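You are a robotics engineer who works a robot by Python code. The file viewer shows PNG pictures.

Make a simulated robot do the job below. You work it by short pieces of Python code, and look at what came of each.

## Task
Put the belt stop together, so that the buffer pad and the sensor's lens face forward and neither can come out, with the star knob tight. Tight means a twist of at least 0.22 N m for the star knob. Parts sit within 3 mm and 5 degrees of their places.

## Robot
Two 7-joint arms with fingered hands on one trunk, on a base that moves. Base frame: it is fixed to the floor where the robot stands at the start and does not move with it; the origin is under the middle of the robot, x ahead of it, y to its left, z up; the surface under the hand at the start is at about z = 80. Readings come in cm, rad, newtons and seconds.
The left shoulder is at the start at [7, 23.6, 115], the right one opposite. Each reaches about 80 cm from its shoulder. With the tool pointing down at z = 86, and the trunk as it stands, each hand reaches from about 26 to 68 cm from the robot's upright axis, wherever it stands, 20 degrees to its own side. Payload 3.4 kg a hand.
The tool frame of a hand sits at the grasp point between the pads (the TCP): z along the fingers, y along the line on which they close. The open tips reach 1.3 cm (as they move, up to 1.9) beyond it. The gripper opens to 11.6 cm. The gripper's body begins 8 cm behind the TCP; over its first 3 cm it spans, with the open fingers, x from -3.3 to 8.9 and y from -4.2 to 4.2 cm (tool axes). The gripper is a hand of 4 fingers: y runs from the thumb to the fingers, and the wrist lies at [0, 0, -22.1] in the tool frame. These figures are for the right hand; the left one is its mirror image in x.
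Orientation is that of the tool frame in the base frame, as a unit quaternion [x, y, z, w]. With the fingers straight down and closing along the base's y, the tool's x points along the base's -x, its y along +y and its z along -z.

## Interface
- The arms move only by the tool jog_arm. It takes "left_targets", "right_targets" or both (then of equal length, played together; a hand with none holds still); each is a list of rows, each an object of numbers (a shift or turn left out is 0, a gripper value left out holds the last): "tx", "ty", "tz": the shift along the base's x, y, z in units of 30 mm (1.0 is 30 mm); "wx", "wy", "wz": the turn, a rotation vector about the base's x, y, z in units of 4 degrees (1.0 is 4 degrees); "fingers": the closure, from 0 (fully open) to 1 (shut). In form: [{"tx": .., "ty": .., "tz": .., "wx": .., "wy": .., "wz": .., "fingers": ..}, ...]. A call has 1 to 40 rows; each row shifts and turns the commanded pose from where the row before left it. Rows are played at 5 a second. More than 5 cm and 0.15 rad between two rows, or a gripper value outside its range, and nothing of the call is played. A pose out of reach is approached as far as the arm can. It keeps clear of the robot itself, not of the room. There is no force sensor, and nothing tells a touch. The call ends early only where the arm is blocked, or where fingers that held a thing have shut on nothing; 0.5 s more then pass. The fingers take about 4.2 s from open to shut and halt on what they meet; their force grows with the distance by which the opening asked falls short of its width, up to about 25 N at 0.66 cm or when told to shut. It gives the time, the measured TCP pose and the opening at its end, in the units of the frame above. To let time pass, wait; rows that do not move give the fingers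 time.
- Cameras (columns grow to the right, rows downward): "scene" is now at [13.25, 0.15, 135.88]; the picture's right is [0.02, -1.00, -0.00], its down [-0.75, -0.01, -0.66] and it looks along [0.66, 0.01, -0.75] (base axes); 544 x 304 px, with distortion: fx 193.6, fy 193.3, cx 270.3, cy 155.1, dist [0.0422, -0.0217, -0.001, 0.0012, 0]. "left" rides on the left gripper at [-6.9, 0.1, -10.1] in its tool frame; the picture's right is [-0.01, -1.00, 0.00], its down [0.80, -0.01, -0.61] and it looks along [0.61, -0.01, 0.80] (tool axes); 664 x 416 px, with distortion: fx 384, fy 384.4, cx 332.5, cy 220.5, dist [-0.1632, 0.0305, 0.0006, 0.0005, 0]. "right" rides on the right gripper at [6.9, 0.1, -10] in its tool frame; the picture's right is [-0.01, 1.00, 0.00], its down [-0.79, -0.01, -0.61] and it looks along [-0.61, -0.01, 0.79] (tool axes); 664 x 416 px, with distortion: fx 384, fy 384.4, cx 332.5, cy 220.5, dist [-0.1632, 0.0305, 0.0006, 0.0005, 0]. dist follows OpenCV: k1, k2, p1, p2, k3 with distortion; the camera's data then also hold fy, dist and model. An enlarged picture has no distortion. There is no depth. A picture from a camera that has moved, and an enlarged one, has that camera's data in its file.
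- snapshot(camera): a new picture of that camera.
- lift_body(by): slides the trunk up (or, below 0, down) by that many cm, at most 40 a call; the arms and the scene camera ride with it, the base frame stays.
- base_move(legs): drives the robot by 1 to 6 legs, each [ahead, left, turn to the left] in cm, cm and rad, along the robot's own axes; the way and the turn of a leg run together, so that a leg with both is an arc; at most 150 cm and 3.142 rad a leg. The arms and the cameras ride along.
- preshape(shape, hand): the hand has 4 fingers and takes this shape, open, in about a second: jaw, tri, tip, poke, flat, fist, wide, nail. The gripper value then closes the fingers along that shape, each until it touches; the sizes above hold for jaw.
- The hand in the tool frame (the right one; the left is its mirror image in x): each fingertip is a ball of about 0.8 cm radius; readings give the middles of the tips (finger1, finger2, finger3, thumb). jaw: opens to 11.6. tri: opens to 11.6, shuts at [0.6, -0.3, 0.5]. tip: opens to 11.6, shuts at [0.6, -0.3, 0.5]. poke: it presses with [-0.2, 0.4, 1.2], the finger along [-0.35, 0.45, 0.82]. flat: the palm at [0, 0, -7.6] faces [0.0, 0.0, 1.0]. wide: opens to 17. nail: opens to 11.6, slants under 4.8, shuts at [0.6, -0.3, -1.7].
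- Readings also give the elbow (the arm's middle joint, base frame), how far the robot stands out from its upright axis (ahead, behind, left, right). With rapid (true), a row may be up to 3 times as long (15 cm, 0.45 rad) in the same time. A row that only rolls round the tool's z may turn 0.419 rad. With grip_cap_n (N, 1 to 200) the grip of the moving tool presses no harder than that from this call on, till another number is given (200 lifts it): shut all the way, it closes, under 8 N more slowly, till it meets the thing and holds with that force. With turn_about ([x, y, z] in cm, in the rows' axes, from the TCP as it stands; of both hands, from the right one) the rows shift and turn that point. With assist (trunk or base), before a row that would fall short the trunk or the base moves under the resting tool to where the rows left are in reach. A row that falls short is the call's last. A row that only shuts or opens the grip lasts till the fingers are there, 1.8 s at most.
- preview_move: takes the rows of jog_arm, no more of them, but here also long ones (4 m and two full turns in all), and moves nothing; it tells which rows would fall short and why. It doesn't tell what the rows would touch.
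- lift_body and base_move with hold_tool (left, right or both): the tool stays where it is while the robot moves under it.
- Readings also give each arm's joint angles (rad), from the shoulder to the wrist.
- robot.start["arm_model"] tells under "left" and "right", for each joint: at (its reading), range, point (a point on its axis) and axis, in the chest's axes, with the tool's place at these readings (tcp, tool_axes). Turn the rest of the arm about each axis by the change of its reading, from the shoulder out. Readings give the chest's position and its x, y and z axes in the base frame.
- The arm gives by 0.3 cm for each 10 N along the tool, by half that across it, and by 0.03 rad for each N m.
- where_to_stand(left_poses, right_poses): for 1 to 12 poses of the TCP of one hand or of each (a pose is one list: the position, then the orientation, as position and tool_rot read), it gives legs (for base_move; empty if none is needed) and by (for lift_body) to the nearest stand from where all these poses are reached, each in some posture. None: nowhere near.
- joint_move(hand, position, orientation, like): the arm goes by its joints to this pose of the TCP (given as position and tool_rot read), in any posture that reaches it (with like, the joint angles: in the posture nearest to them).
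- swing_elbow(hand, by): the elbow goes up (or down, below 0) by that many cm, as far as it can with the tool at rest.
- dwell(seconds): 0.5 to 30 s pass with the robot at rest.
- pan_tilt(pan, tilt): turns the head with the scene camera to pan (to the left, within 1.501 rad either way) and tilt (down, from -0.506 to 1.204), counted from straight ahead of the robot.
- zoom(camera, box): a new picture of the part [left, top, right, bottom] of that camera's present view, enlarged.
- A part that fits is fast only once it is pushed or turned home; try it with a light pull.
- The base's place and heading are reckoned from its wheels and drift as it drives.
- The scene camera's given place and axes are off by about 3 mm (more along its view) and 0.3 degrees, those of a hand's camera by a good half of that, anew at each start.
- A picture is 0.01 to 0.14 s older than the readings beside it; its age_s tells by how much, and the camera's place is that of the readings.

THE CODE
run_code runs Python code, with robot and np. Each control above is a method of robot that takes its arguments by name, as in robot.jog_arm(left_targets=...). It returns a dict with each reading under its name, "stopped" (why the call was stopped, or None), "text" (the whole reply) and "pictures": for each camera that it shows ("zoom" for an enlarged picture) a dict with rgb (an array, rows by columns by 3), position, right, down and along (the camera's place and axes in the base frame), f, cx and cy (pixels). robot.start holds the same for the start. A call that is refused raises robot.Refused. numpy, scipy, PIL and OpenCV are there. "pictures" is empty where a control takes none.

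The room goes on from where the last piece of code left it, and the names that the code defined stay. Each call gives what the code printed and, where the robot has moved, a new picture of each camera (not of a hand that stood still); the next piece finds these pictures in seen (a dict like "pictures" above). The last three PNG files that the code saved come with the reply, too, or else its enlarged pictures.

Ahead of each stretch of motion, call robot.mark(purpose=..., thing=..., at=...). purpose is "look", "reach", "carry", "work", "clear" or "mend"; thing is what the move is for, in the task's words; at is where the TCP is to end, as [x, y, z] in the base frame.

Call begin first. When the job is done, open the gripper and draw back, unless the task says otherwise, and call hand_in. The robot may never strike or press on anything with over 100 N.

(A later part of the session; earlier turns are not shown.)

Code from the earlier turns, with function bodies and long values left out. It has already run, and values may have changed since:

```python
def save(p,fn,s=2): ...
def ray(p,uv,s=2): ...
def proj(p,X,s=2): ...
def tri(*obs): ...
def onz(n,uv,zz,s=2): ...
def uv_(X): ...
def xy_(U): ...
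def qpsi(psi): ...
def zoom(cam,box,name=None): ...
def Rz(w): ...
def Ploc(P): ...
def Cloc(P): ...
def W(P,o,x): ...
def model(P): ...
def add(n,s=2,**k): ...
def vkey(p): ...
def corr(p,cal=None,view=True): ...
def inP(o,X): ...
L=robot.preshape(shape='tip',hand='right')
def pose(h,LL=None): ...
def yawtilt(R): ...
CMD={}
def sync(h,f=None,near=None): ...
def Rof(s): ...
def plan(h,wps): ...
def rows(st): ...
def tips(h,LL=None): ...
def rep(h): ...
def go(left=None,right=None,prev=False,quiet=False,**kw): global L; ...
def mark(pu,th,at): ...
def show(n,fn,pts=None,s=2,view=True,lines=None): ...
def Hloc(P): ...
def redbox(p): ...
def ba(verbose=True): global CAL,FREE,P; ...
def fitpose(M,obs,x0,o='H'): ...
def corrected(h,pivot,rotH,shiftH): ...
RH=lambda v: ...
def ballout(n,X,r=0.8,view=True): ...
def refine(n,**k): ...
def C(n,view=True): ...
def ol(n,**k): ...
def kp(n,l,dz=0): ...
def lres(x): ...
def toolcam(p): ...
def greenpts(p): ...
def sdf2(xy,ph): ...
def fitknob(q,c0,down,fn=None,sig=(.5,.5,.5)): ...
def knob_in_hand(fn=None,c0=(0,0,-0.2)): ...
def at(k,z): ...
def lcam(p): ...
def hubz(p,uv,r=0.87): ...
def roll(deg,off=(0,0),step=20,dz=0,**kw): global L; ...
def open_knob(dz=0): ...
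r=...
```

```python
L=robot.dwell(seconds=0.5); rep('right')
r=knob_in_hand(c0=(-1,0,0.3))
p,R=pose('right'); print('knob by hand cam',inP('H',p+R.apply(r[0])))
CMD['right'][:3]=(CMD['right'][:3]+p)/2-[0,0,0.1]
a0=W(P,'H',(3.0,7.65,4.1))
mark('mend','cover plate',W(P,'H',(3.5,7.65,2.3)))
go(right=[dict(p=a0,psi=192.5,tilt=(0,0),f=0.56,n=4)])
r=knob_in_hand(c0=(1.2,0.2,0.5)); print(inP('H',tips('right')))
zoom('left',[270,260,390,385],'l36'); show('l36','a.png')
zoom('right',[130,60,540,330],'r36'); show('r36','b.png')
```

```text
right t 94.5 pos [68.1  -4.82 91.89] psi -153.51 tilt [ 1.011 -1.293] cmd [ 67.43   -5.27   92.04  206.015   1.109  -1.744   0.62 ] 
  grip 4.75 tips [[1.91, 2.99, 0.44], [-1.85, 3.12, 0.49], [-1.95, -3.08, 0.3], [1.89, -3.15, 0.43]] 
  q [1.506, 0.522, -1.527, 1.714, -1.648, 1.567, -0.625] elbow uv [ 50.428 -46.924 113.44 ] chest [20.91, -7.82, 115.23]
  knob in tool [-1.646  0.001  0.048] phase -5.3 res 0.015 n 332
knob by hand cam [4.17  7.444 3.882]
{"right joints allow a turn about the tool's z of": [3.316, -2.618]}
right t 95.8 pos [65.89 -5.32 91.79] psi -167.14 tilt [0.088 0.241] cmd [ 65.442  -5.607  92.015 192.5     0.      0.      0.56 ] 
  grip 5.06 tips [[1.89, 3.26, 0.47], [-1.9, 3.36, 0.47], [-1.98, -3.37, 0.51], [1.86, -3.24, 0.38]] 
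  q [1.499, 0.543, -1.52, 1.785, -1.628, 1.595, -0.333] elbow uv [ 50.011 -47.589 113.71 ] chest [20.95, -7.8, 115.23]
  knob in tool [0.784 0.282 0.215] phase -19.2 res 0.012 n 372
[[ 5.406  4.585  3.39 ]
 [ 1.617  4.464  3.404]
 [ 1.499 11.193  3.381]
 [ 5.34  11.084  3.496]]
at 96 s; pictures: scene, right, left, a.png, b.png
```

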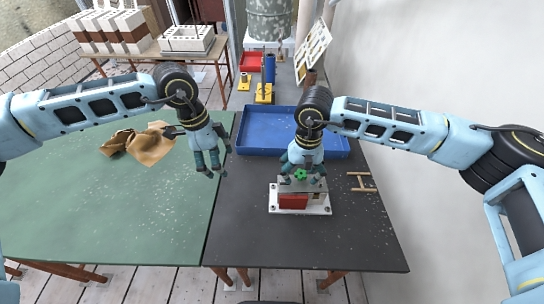

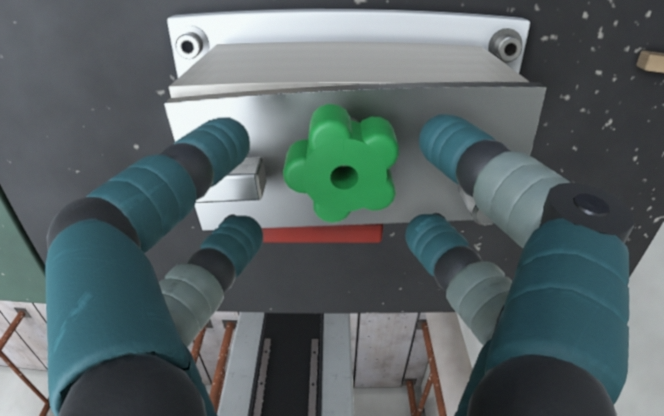

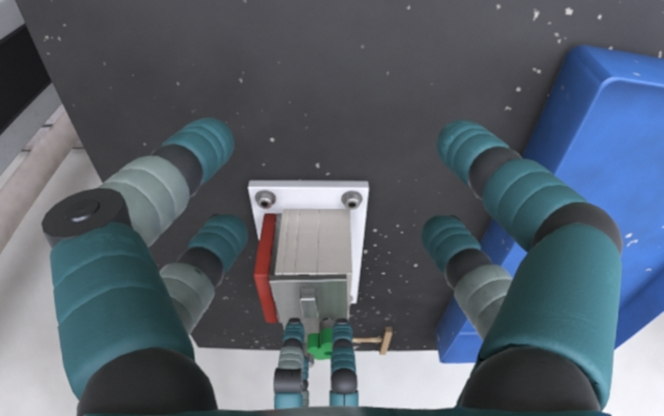

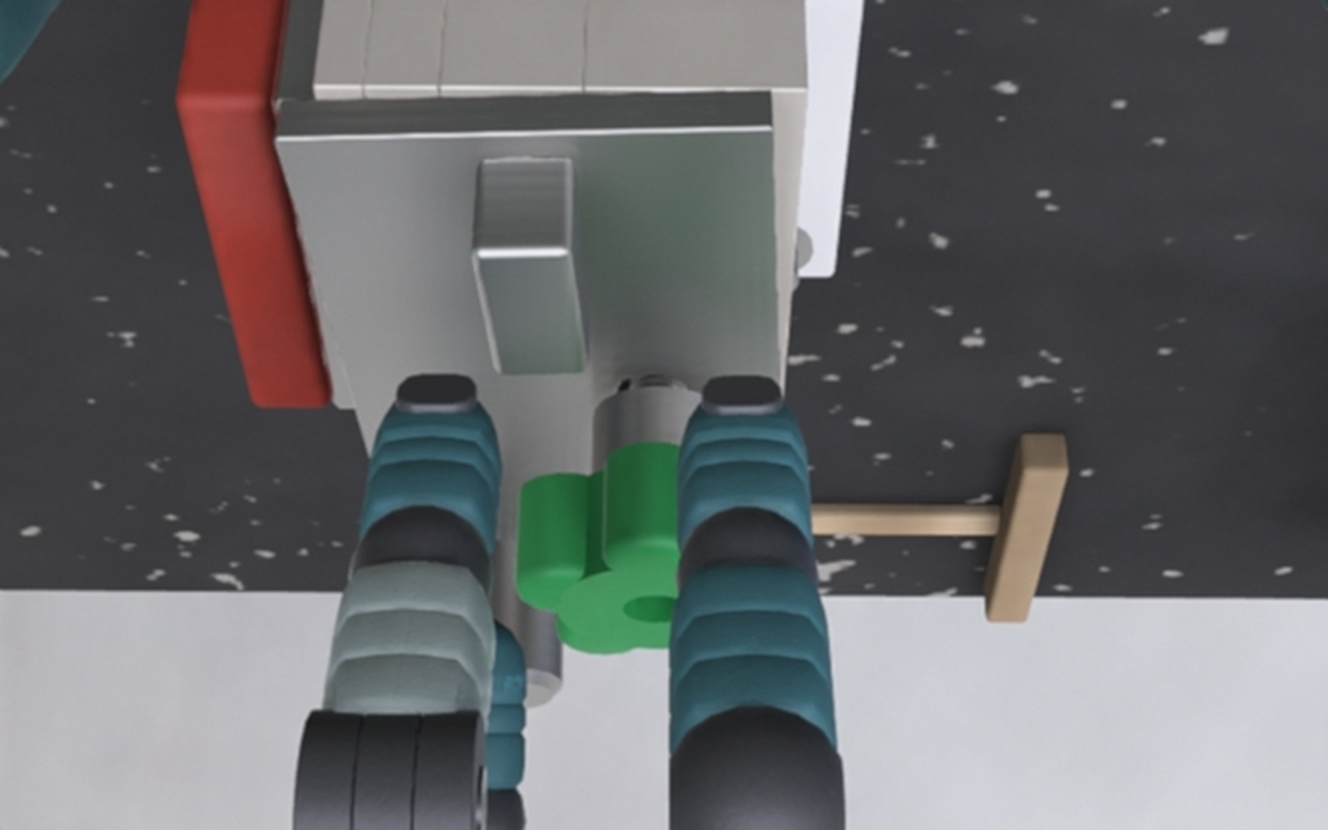

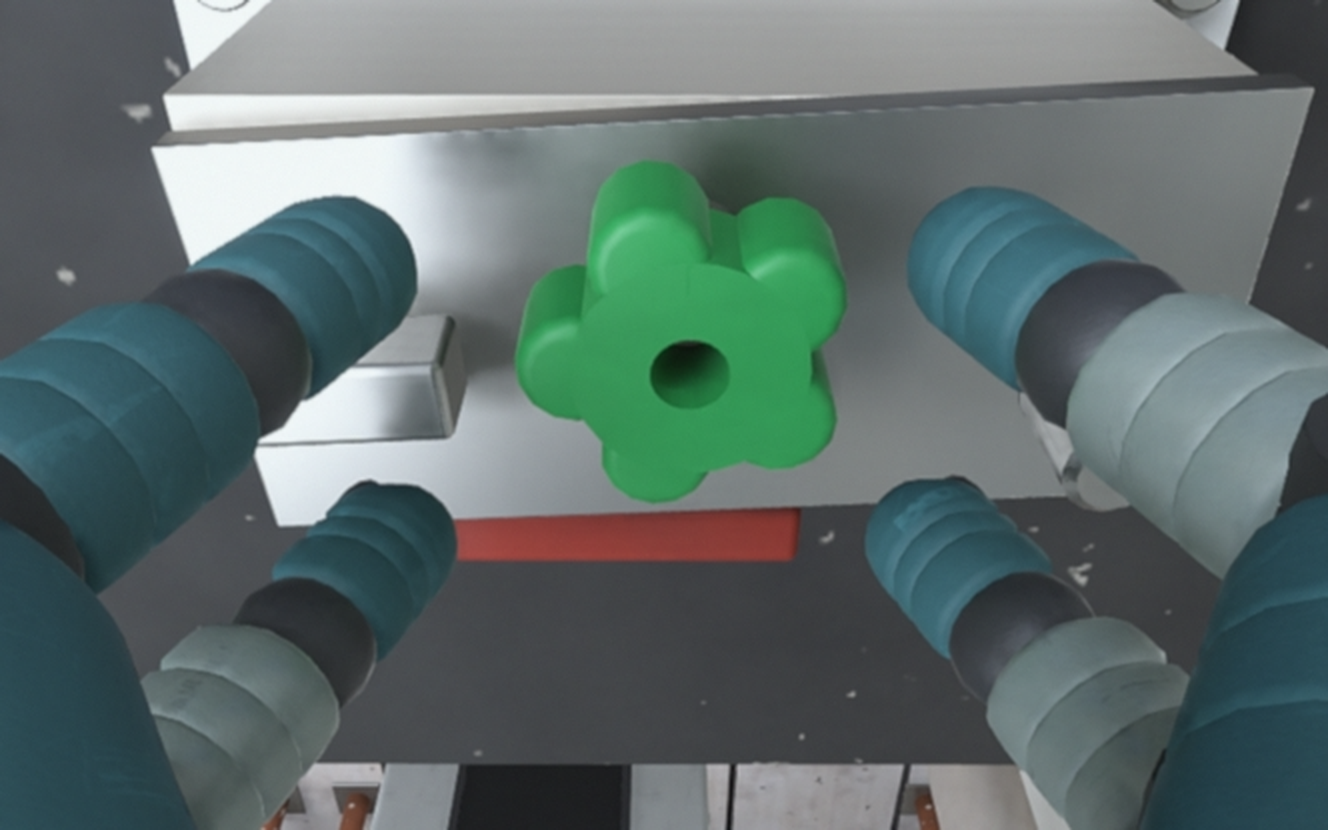

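```python
CMD['right'][:6]=[65.90,-5.34,91.70,192.8,0.1,0.2]
go(right=[dict(d=RH((-0.33,0.05,-0.3)),psi=192.5,tilt=(0,0),n=2),dict(d=(0,0,-1.25),n=3),dict(d=RH((0.5,0,0)),n=4)])
r=knob_in_hand(c0=(0.6,0.3,-1.3)); print(inP('H',tips('right')))
zoom('left',[270,260,390,385],'l37'); show('l37','a.png')
zoom('right',[130,60,560,330],'r37'); show('r37','b.png')
```

```text
{"right joints allow a turn about the tool's z of": [3.316, -2.618]}
right t 97.9 pos [65.92 -5.29 90.23] psi -167.48 tilt [-0.025  0.228] cmd [ 66.055  -5.254  90.15  192.5     0.      0.      0.56 ] 
  grip 5.06 tips [[1.89, 3.26, 0.47], [-1.9, 3.36, 0.47], [-1.92, -3.31, 0.37], [1.86, -3.24, 0.38]] 
  q [1.475, 0.536, -1.539, 1.777, -1.655, 1.571, -0.33] elbow uv [ 50.103 -47.138 112.56 ] chest [20.94, -7.79, 115.23]
  knob in tool [ 0.828  0.384 -1.339] phase -19.6 res 0.012 n 402
[[ 5.422  4.595  1.837]
 [ 1.632  4.497  1.852]
 [ 1.615 11.167  1.955]
 [ 5.395 11.095  1.929]]
at 98 s; pictures: scene, right, a.png, b.png
```

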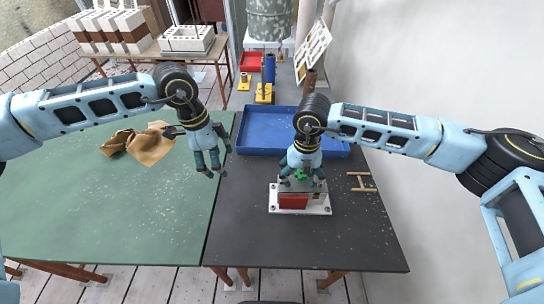

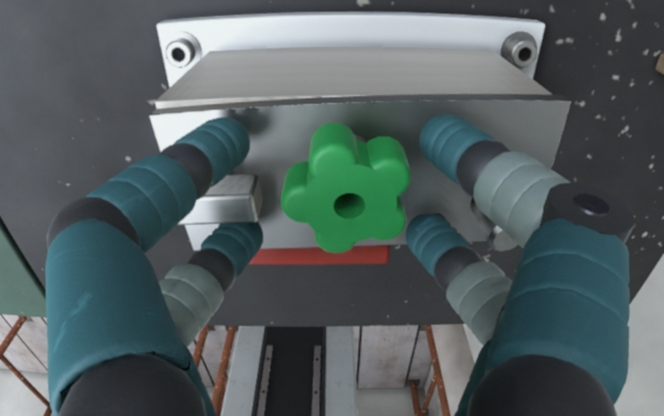

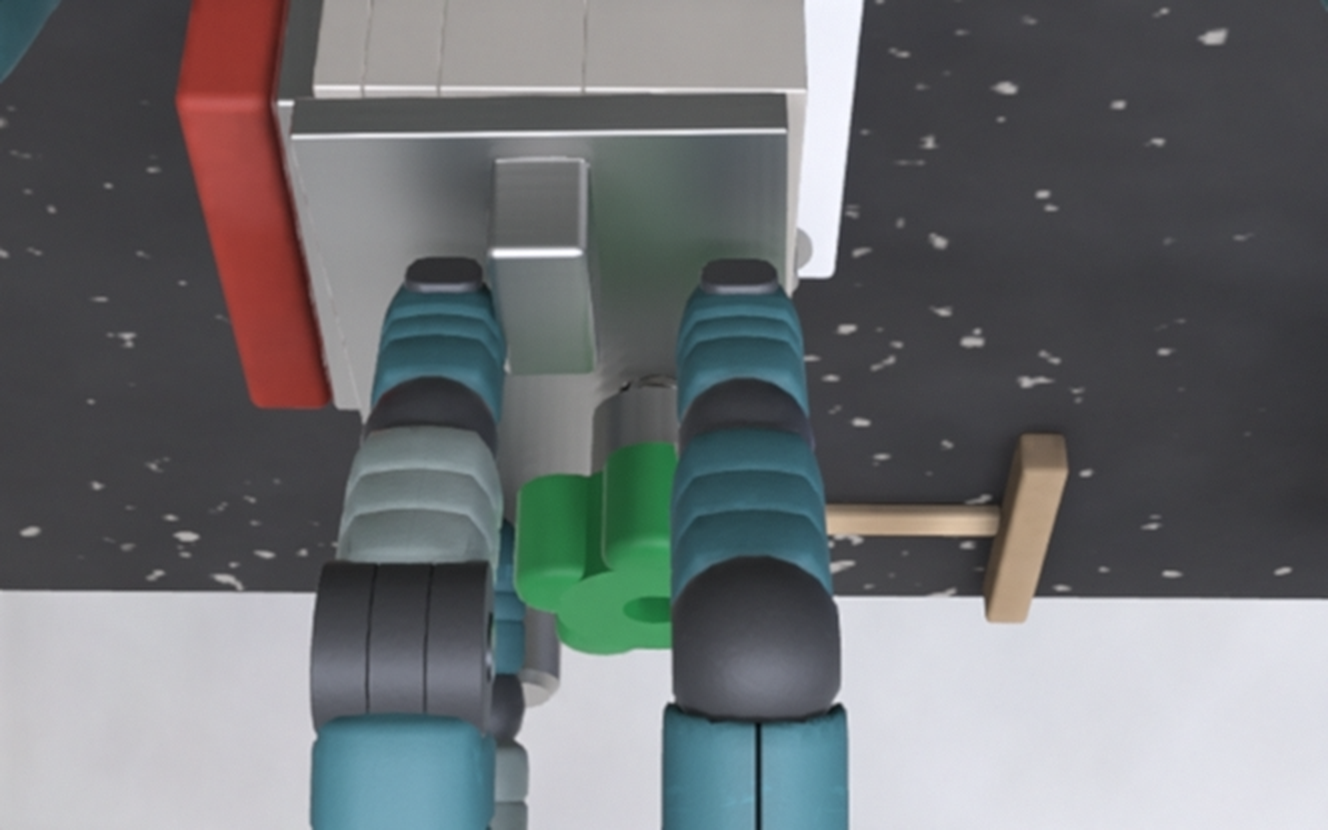

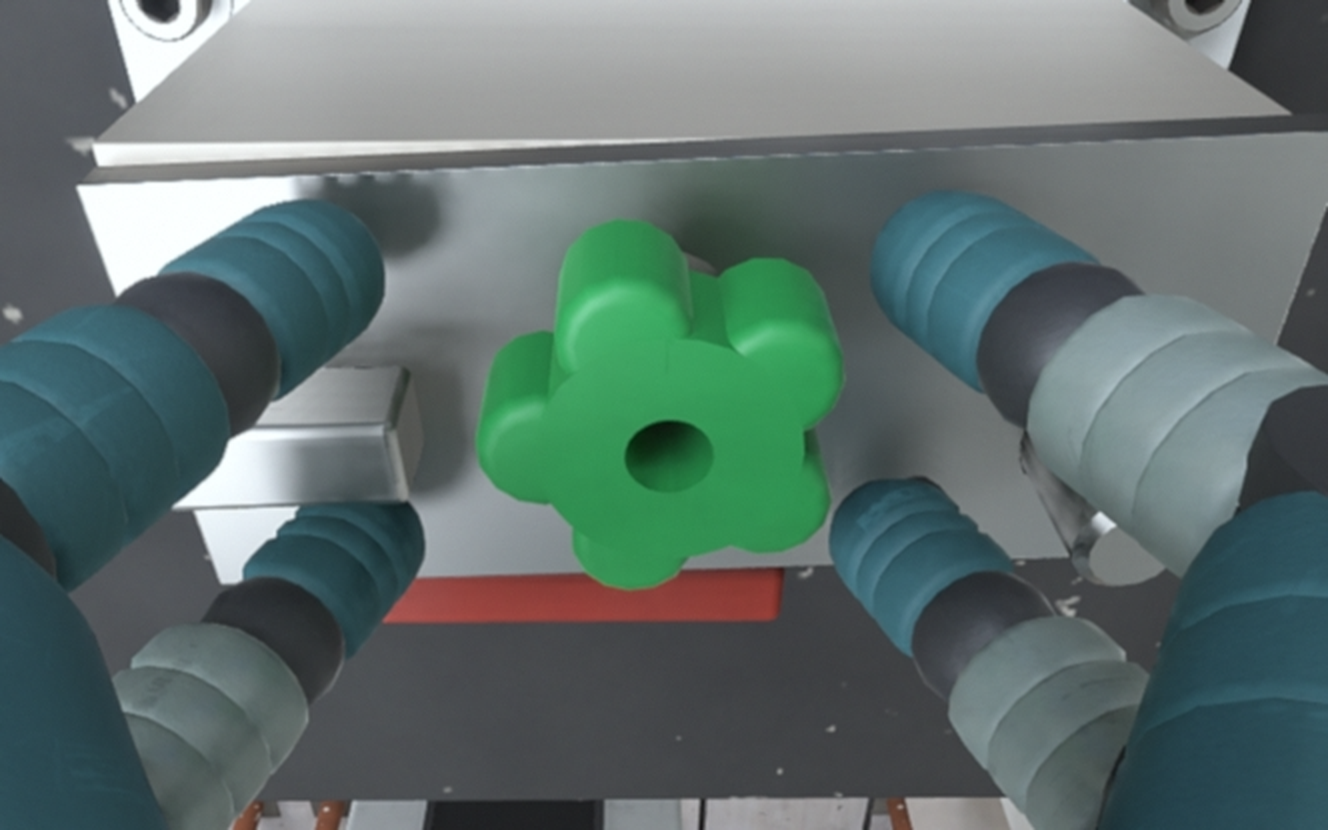

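```python
go(right=[dict(d=RH((0.22,0,0)),n=2)])
r=knob_in_hand(c0=(0.6,0.3,-1.3))
zoom('left',[270,260,390,385],'l37'); show('l37','a.png')
zoom('scene',[268,155,338,208],'s37'); show('s37','b.png')
```

```text
{"right joints allow a turn about the tool's z of": [3.316, -2.618]}
right t 98.6 pos [66.02 -5.23 90.27] psi -167.48 tilt [-0.025  0.228] cmd [ 66.27   -5.207  90.15  192.5     0.      0.      0.56 ] 
  grip 5.11 tips [[1.89, 3.26, 0.47], [-1.9, 3.36, 0.47], [-1.96, -3.45, 0.4], [1.86, -3.24, 0.38]] 
  q [1.475, 0.532, -1.538, 1.766, -1.653, 1.573, -0.335] elbow uv [ 50.493 -47.452 112.83 ] chest [20.94, -7.8, 115.23]
  knob in tool [ 0.587  0.373 -1.294] phase -19.7 res 0.011 n 396
at 99 s; pictures: scene, a.png, b.png
```

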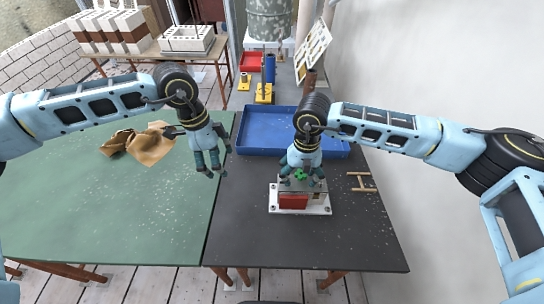

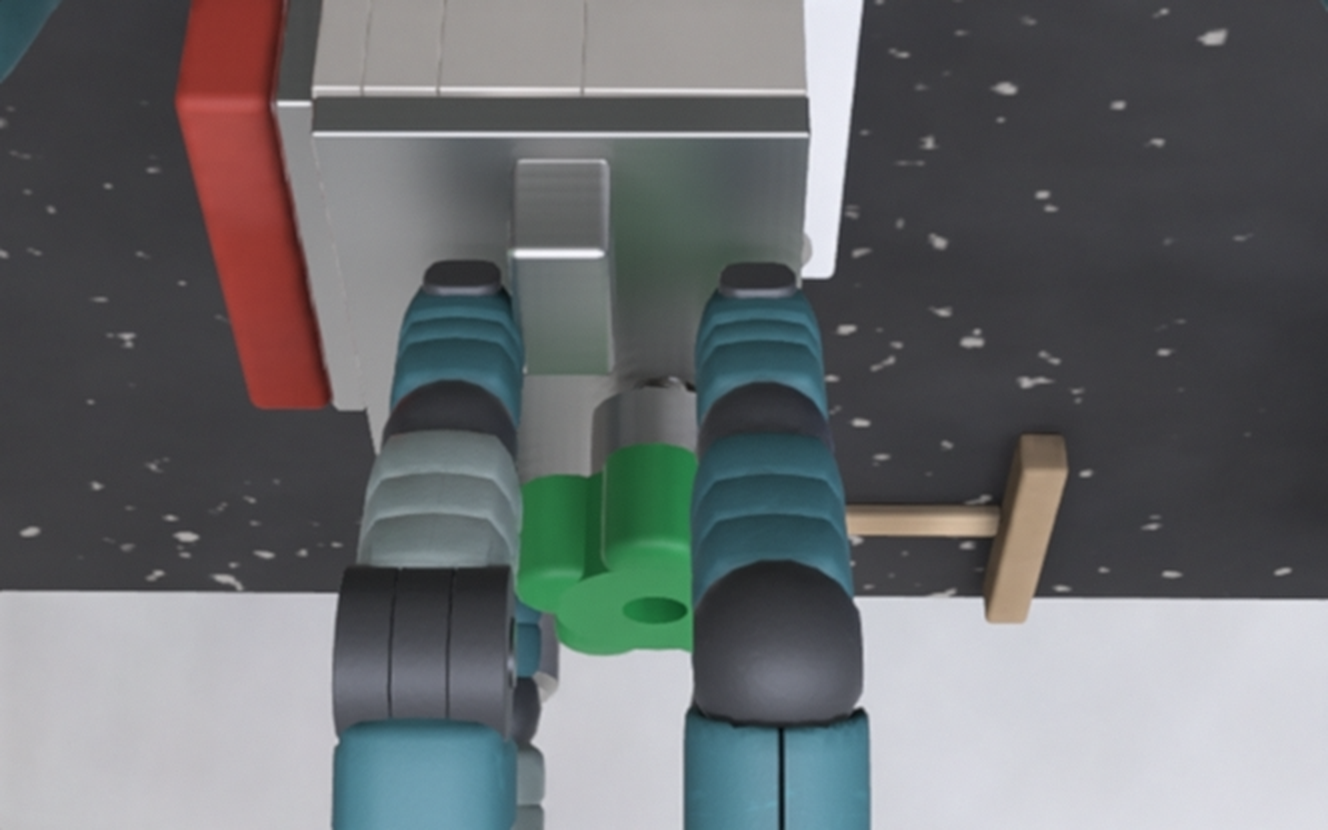

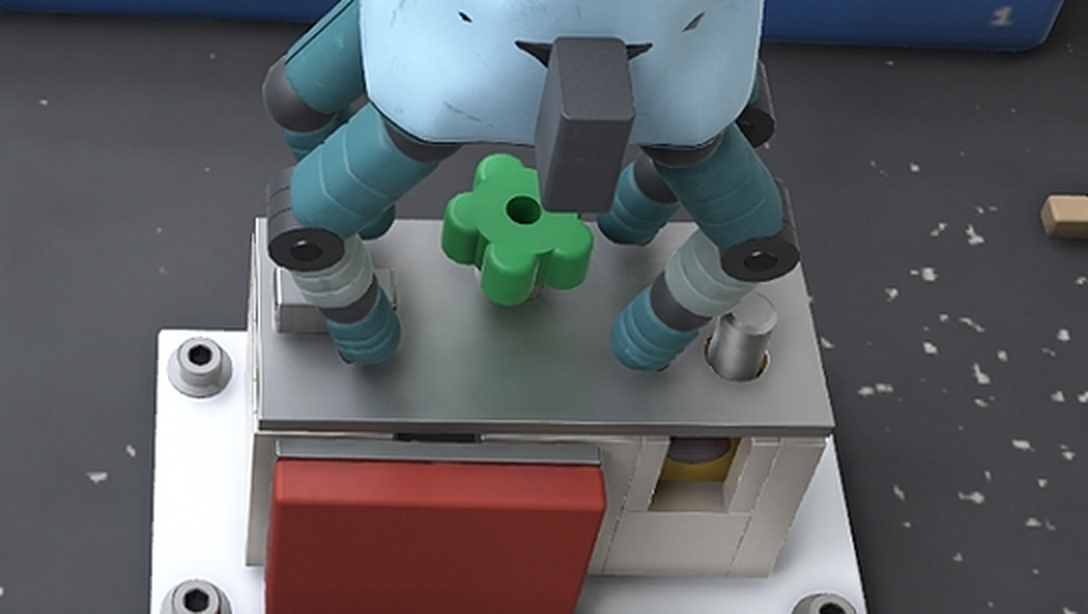

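```python
ctr=CMD['right'][:3]+qpsi(192.5).apply([0.54,0.37,0]); print(ctr)
mark('work','star knob',[ctr[0],ctr[1],91.5])
go(right=[dict(d=RH((-0.1,0,1.2))),dict(p=[ctr[0],ctr[1],92.2],f=0.62)],quiet=True)
ok=roll(127.7,step=22)
r=knob_in_hand(c0=(0,0,0.7))
def settle_on(r,ztop):
    d=qpsi(CMD['right'][3]).apply([r[0][0]-0.04,r[0][1],r[0][2]-ztop]); ph=(r[1]+18)%36-18
    return dict(d=d,psi=CMD['right'][3]-ph,n=2)
if ok and np.abs(r[0][:2]).max()<0.4:
    go(right=[settle_on(r,0.05)],quiet=True)
    r=knob_in_hand(c0=(0,0,0))
    if np.abs(r[0][:2]-[0.04,0]).max()<0.15:
        go(right=[dict(f=1.0)],grip_cap_n=8)
        r=knob_in_hand('a.png',c0=(0,0,0))
zoom('left',[290,285,370,375],'l38'); show('l38','b.png')
```

```text
[66.877 -5.451 90.15 ]
{"right joints allow a turn about the tool's z of": [3.316, -2.618]}
right t 101.4 pos [66.78 -5.45 92.29] psi -39.62 tilt [ 0.216 -0.078] cmd [ 66.877  -5.451  92.2   320.2     0.      0.      0.62 ] 
  grip 4.42 tips [[1.93, 2.96, 0.49], [-1.85, 3.07, 0.45], [-1.89, -3.08, 0.37], [1.87, -2.96, 0.5]] 
  q [1.515, 0.541, -1.52, 1.758, -1.616, 1.597, -2.587] elbow uv [ 50.169 -47.573 114.05 ] chest [20.96, -7.83, 115.16]
  knob in tool [ 0.1   -0.042  0.699] phase -35.9 res 0.009 n 344
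{"right joints allow a turn about the tool's z of": [5.585, -0.349]}
  knob in tool [ 0.081 -0.062  0.107] phase -35.9 res 0.010 n 354
{"right joints allow a turn about the tool's z of": [5.585, -0.349]}
right t 104.5 pos [66.74 -5.51 91.58] psi -39.77 tilt [0.039 0.108] cmd [ 66.804  -5.444  91.551 320.131   0.      0.      1.   ] 
  grip 1.51 tips [[1.9, 1.48, 0.38], [-1.89, 1.03, 0.35], [-1.88, -1.1, 0.56], [1.77, -1.73, 0.45]] 
  q [1.504, 0.539, -1.529, 1.754, -1.627, 1.587, -2.583] elbow uv [ 49.972 -47.58  113.45 ] chest [20.96, -7.82, 115.16]
  knob in tool [ 0.043 -0.059  0.043] phase -35.9 res 0.009 n 163
at 104 s; pictures: scene, right, a.png, b.png
```

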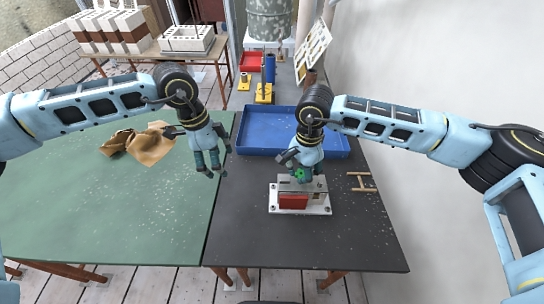

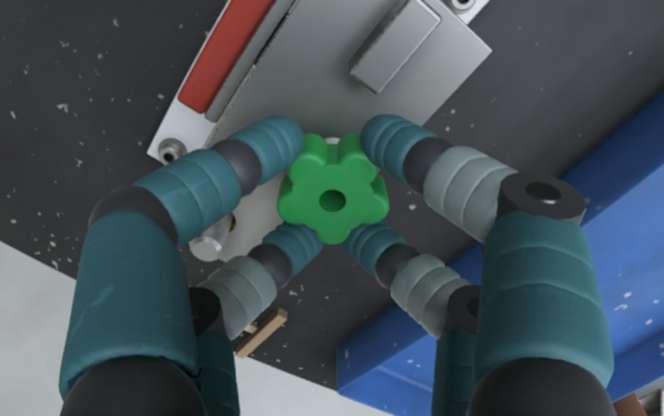

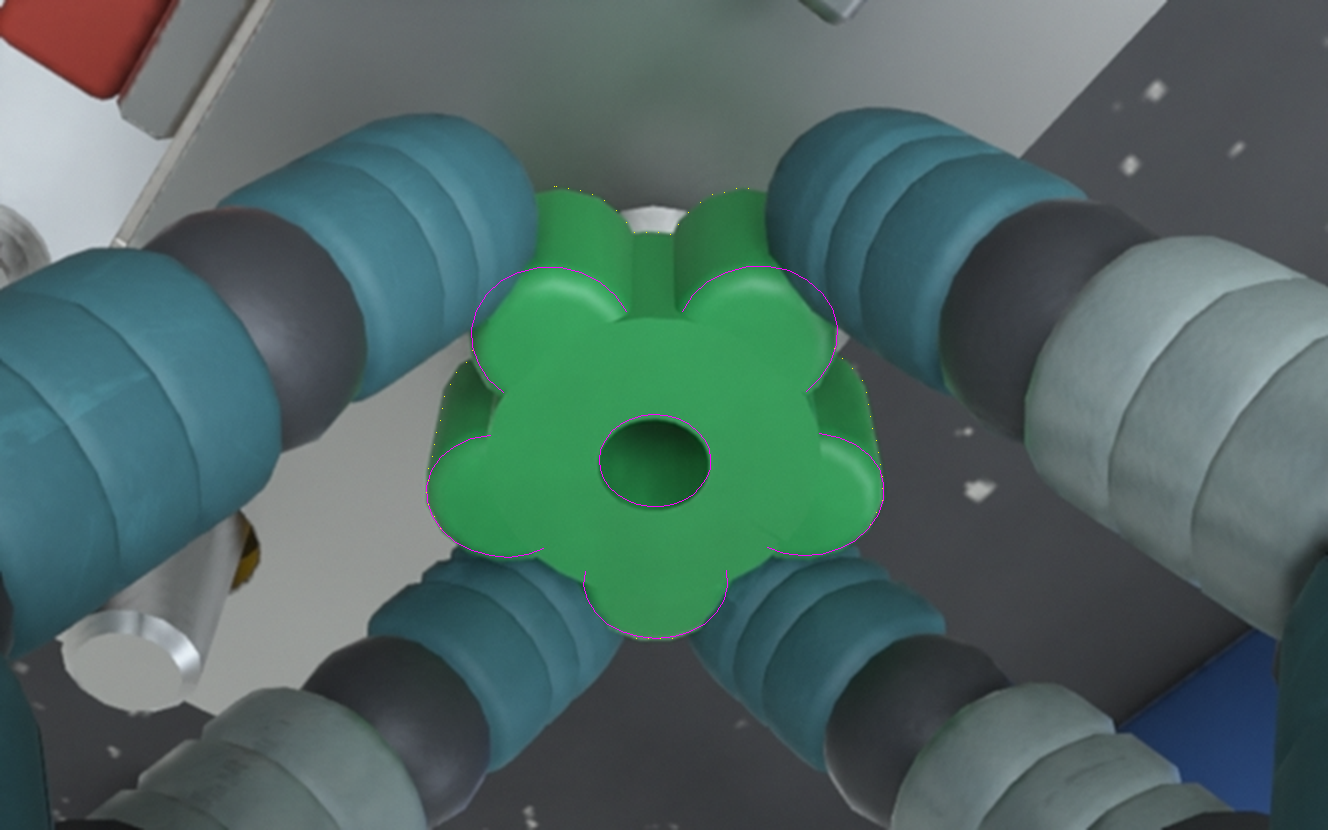

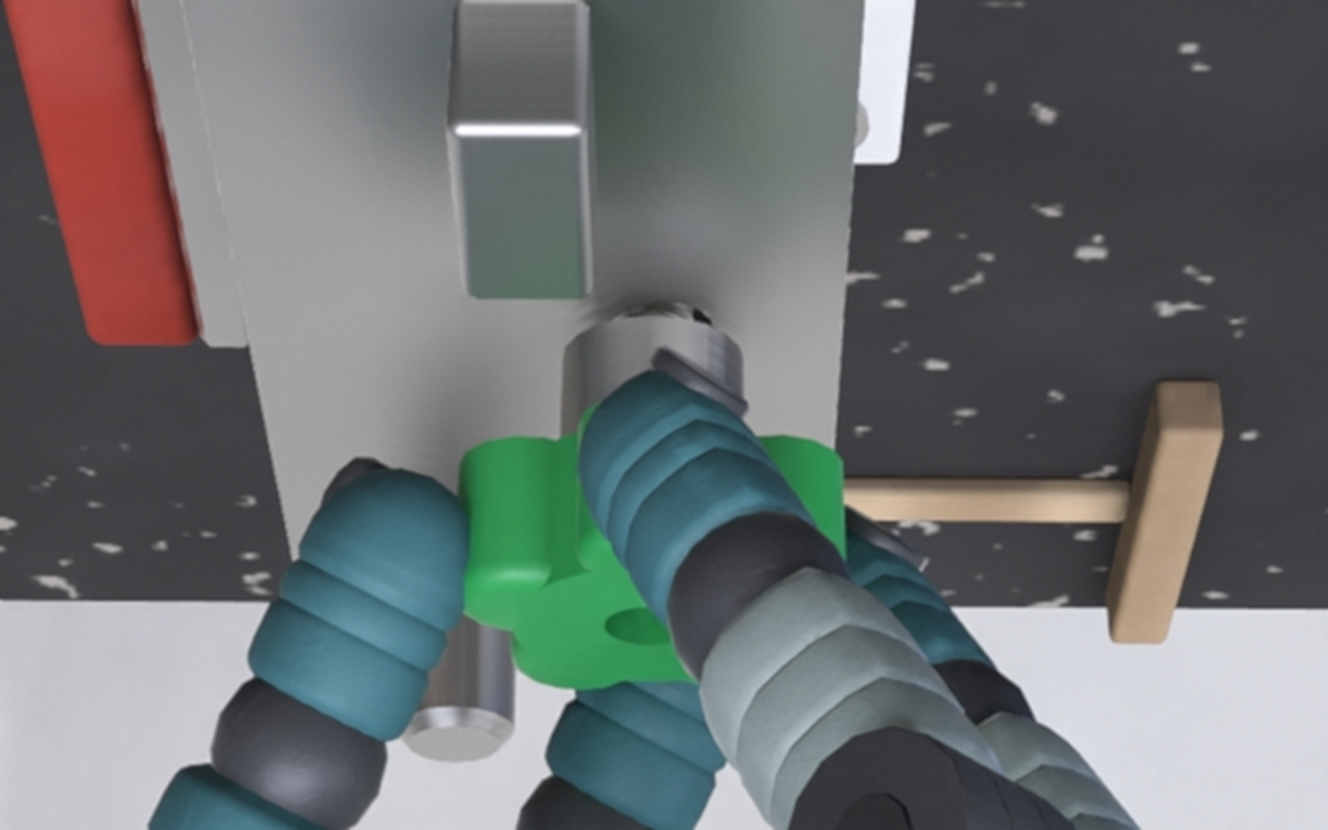

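```python
ok=roll(-313,step=18)
r=knob_in_hand('a.png',c0=(0,0,0))
zoom('left',[300,305,360,375],'l39'); show('l39','b.png')
zoom('left',[270,260,390,385],'l39b'); show('l39b','c.png')
```

```text
right t 108.6 pos [66.65 -5.34 91.66] psi 7.34 tilt [ 0.007 -0.114] cmd [66.804 -5.444 91.551  7.131  0.     0.     1.   ] 
  grip 1.51 tips [[1.9, 1.48, 0.38], [-1.89, 1.03, 0.35], [-1.88, -1.1, 0.56], [1.94, -1.56, 0.39]] 
  q [1.422, 0.536, -1.436, 1.761, -1.689, 1.649, 2.876] elbow uv [ 50.059 -47.651 111.74 ] chest [21.06, -7.74, 115.01]
  knob in tool [-0.003 -0.064  0.098] phase 35.4 res 0.011 n 159
at 109 s; pictures: scene, right, a.png, b.png, c.png
```

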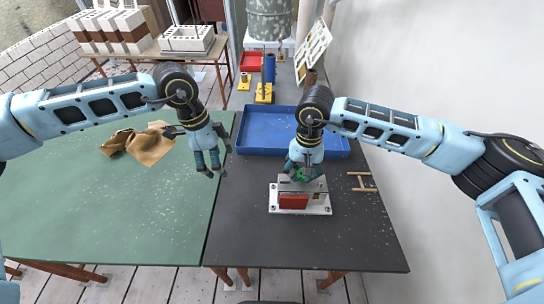

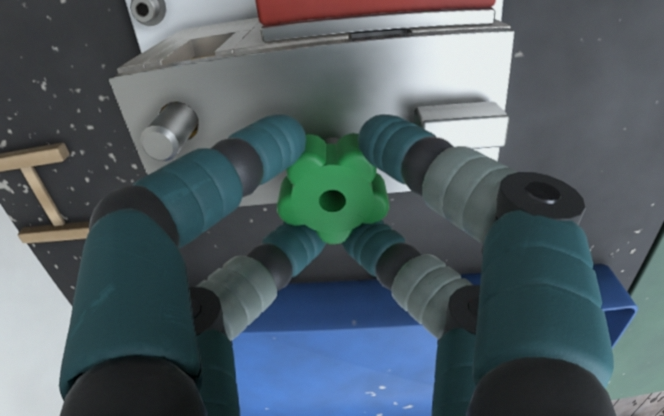

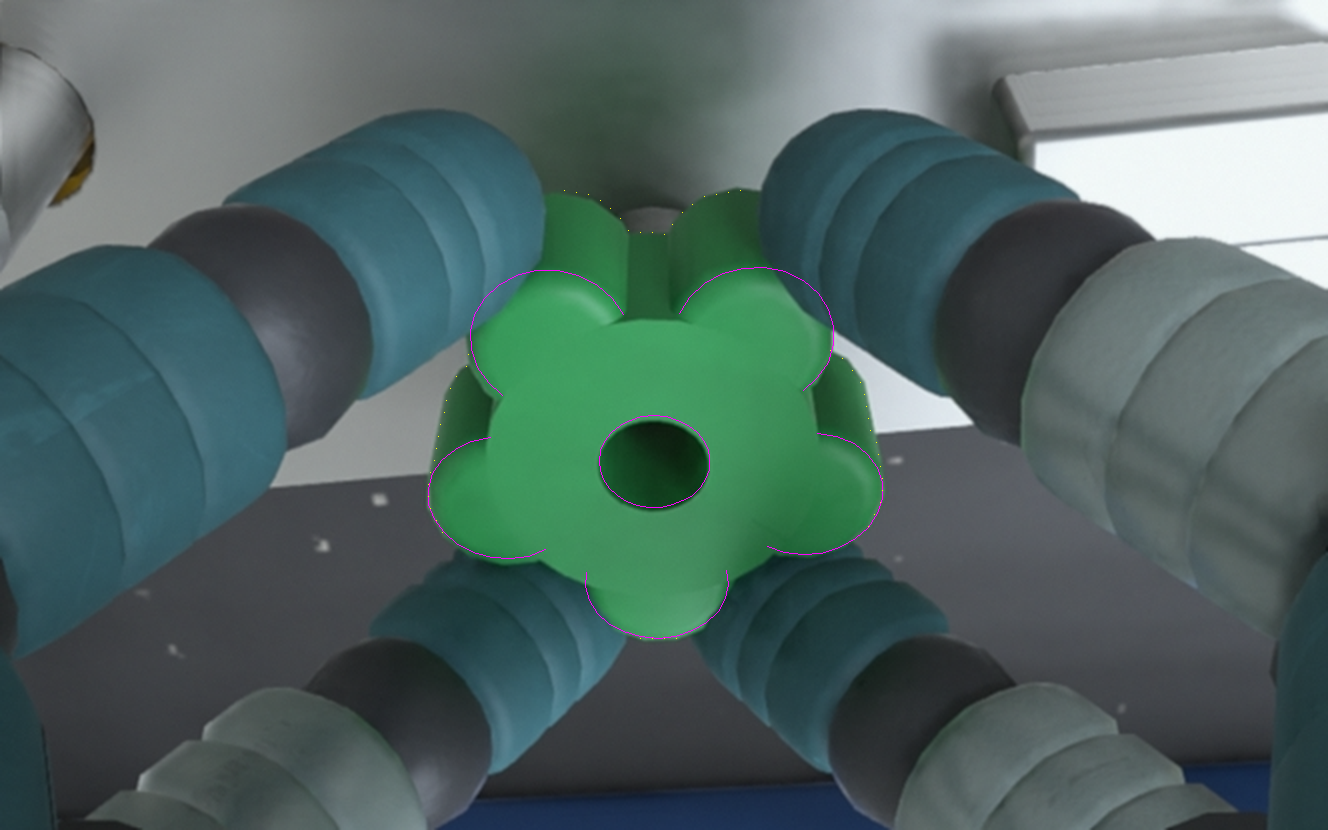

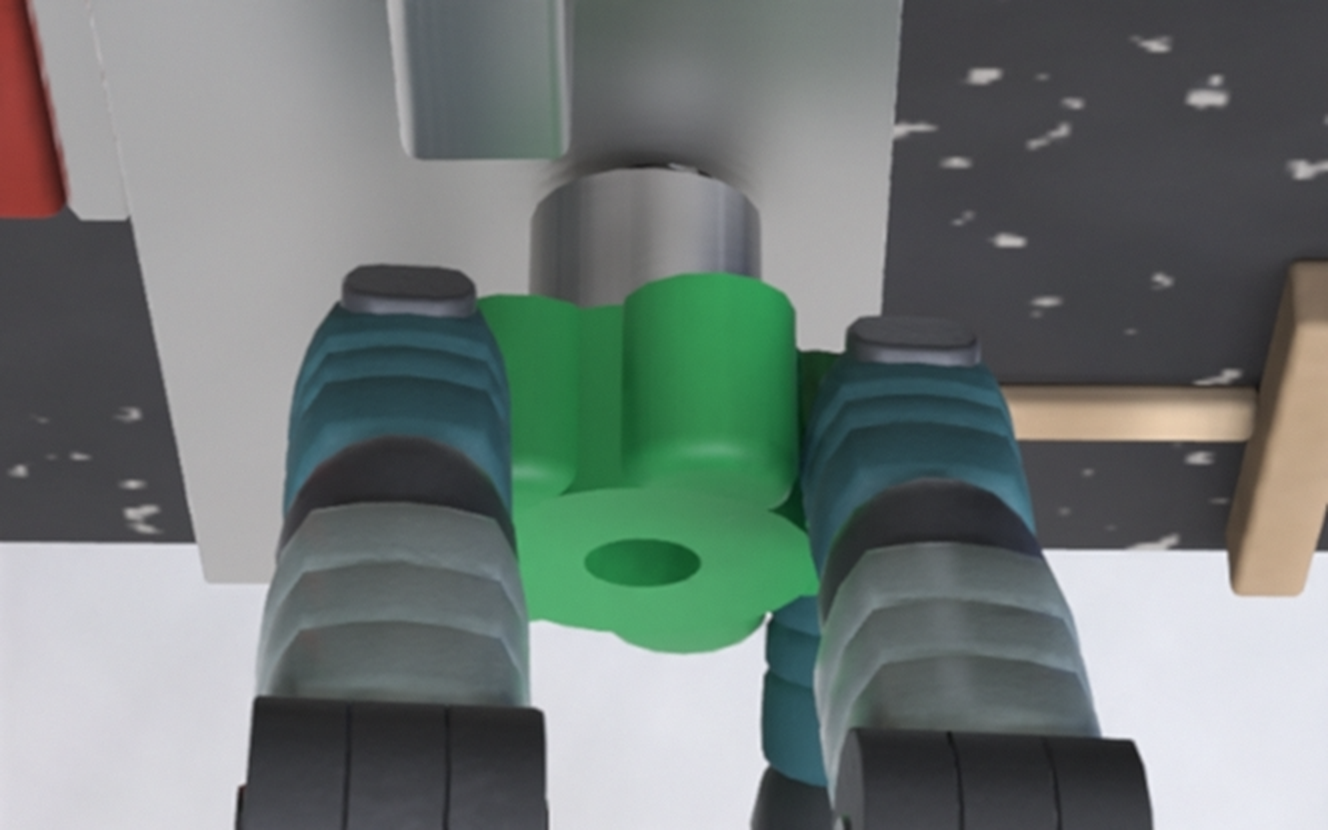

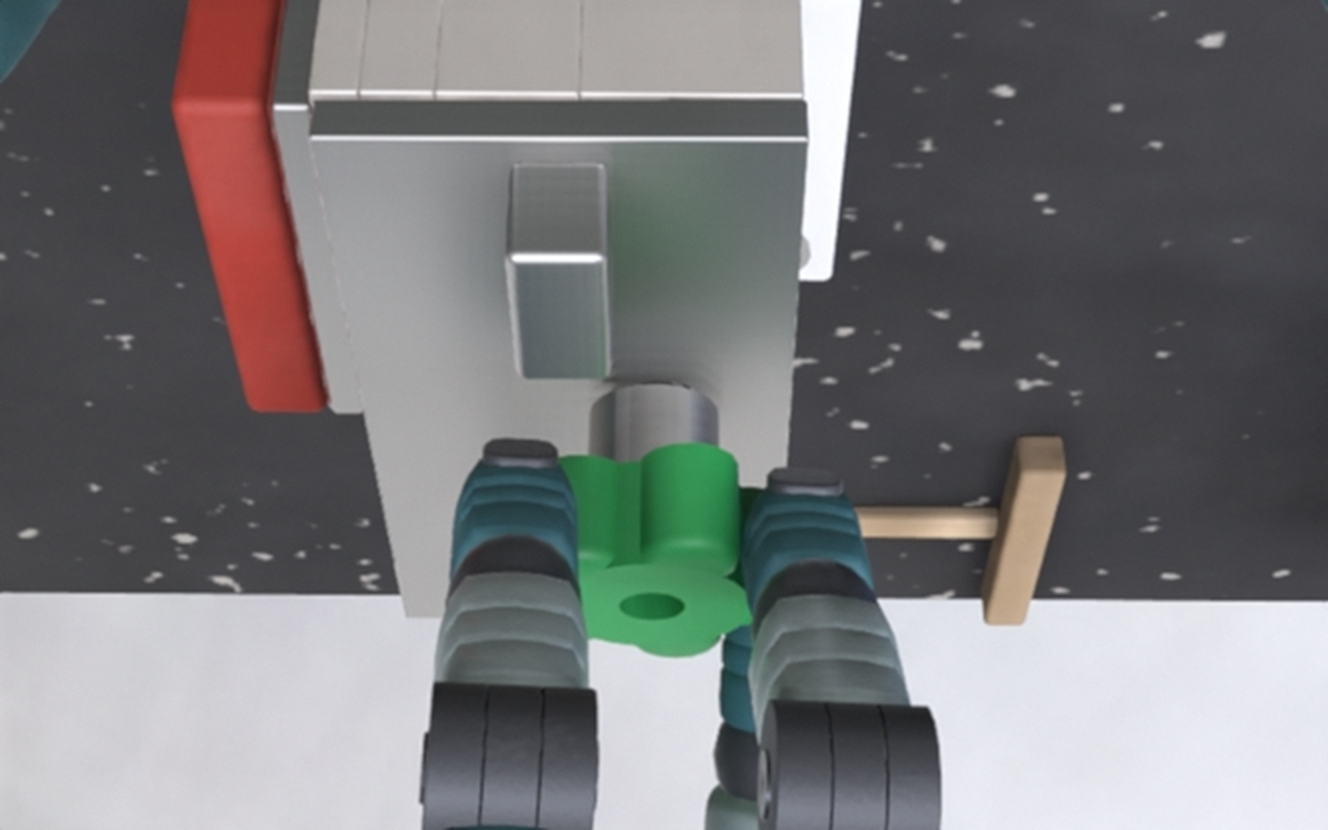

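```python
def regrip(back,ztop,cap):
    if not open_knob(): return False
    go(right=[dict(d=(0,0,0.65))],quiet=True)
    if not roll(back,step=22): return False
    r=knob_in_hand(c0=(0,0,0.8))
    if np.abs(r[0][:2]).max()>0.4: return False
    go(right=[settle_on(r,ztop)],quiet=True)
    r=knob_in_hand(c0=(0,0,ztop))
    if np.abs(r[0][:2]-[0.04,0]).max()>0.17: return False
    go(right=[dict(f=1.0)],grip_cap_n=cap)
    knob_in_hand(c0=(0,0,ztop)); return True
def look():
    r=knob_in_hand('a.png',c0=(0,0,0.1))
    zoom('left',[300,305,360,375],'l39'); show('l39','b.png')
    zoom('left',[270,260,390,385],'l39b'); show('l39b','c.png'); return r
mark('work','star knob',CMD['right'][:3])
if regrip(324,0.08,8): roll(-324,step=18)
look()
```

```text
{"right joints allow a turn about the tool's z of": [0.175, -5.76]}
  open 109.8 [3.02 3.   3.01 2.96]
{"right joints allow a turn about the tool's z of": [0.175, -5.76]}
right t 114.0 pos [66.73 -5.53 92.4 ] psi -28.96 tilt [ 0.193 -0.168] cmd [ 66.804  -5.444  92.201 331.131   0.      0.      0.62 ] 
  grip 4.37 tips [[1.82, 3.02, 0.33], [-1.92, 3.0, 0.47], [-1.86, -3.01, 0.55], [1.87, -2.96, 0.5]] 
  q [1.506, 0.543, -1.52, 1.759, -1.627, 1.593, -2.773] elbow uv [ 50.161 -47.654 113.8  ] chest [20.93, -7.71, 115.37]
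  knob in tool [ 0.104 -0.071  0.773] phase -2.1 res 0.013 n 350
{"right joints allow a turn about the tool's z of": [5.76, -0.175]}
  knob in tool [ 0.006 -0.003  0.178] phase 0.2 res 0.012 n 360
{"right joints allow a turn about the tool's z of": [5.76, -0.175]}
right t 117.3 pos [66.68 -5.56 91.56] psi -26.82 tilt [ 0.111 -0.027] cmd [ 66.713  -5.476  91.508 333.207   0.      0.      1.   ] 
  grip 0.92 tips [[1.91, 1.07, 0.37], [-1.88, 1.62, 0.55], [-1.9, -1.59, 0.45], [1.89, -0.95, 0.52]] 
  q [1.496, 0.543, -1.527, 1.761, -1.635, 1.583, -2.808] elbow uv [ 50.237 -47.271 113.69 ] chest [20.94, -7.74, 115.37]
  knob in tool [0.033 0.042 0.082] phase 0.8 res 0.014 n 133
right t 121.5 pos [66.69 -5.6  91.53] psi 9.06 tilt [-0.105 -0.123] cmd [66.713 -5.476 91.508  9.207  0.     0.     1.   ] 
  grip 0.86 tips [[1.91, 1.07, 0.37], [-1.92, 1.66, 0.44], [-1.9, -1.59, 0.45], [1.89, -0.95, 0.52]] 
  q [1.419, 0.534, -1.433, 1.763, -1.695, 1.655, 2.848] elbow uv [ 50.406 -47.34  111.71 ] chest [21.1, -7.72, 115.06]
  knob in tool [0.065 0.034 0.089] phase 0.5 res 0.019 n 130
at 121 s; pictures: scene, right, a.png, b.png, c.png
```

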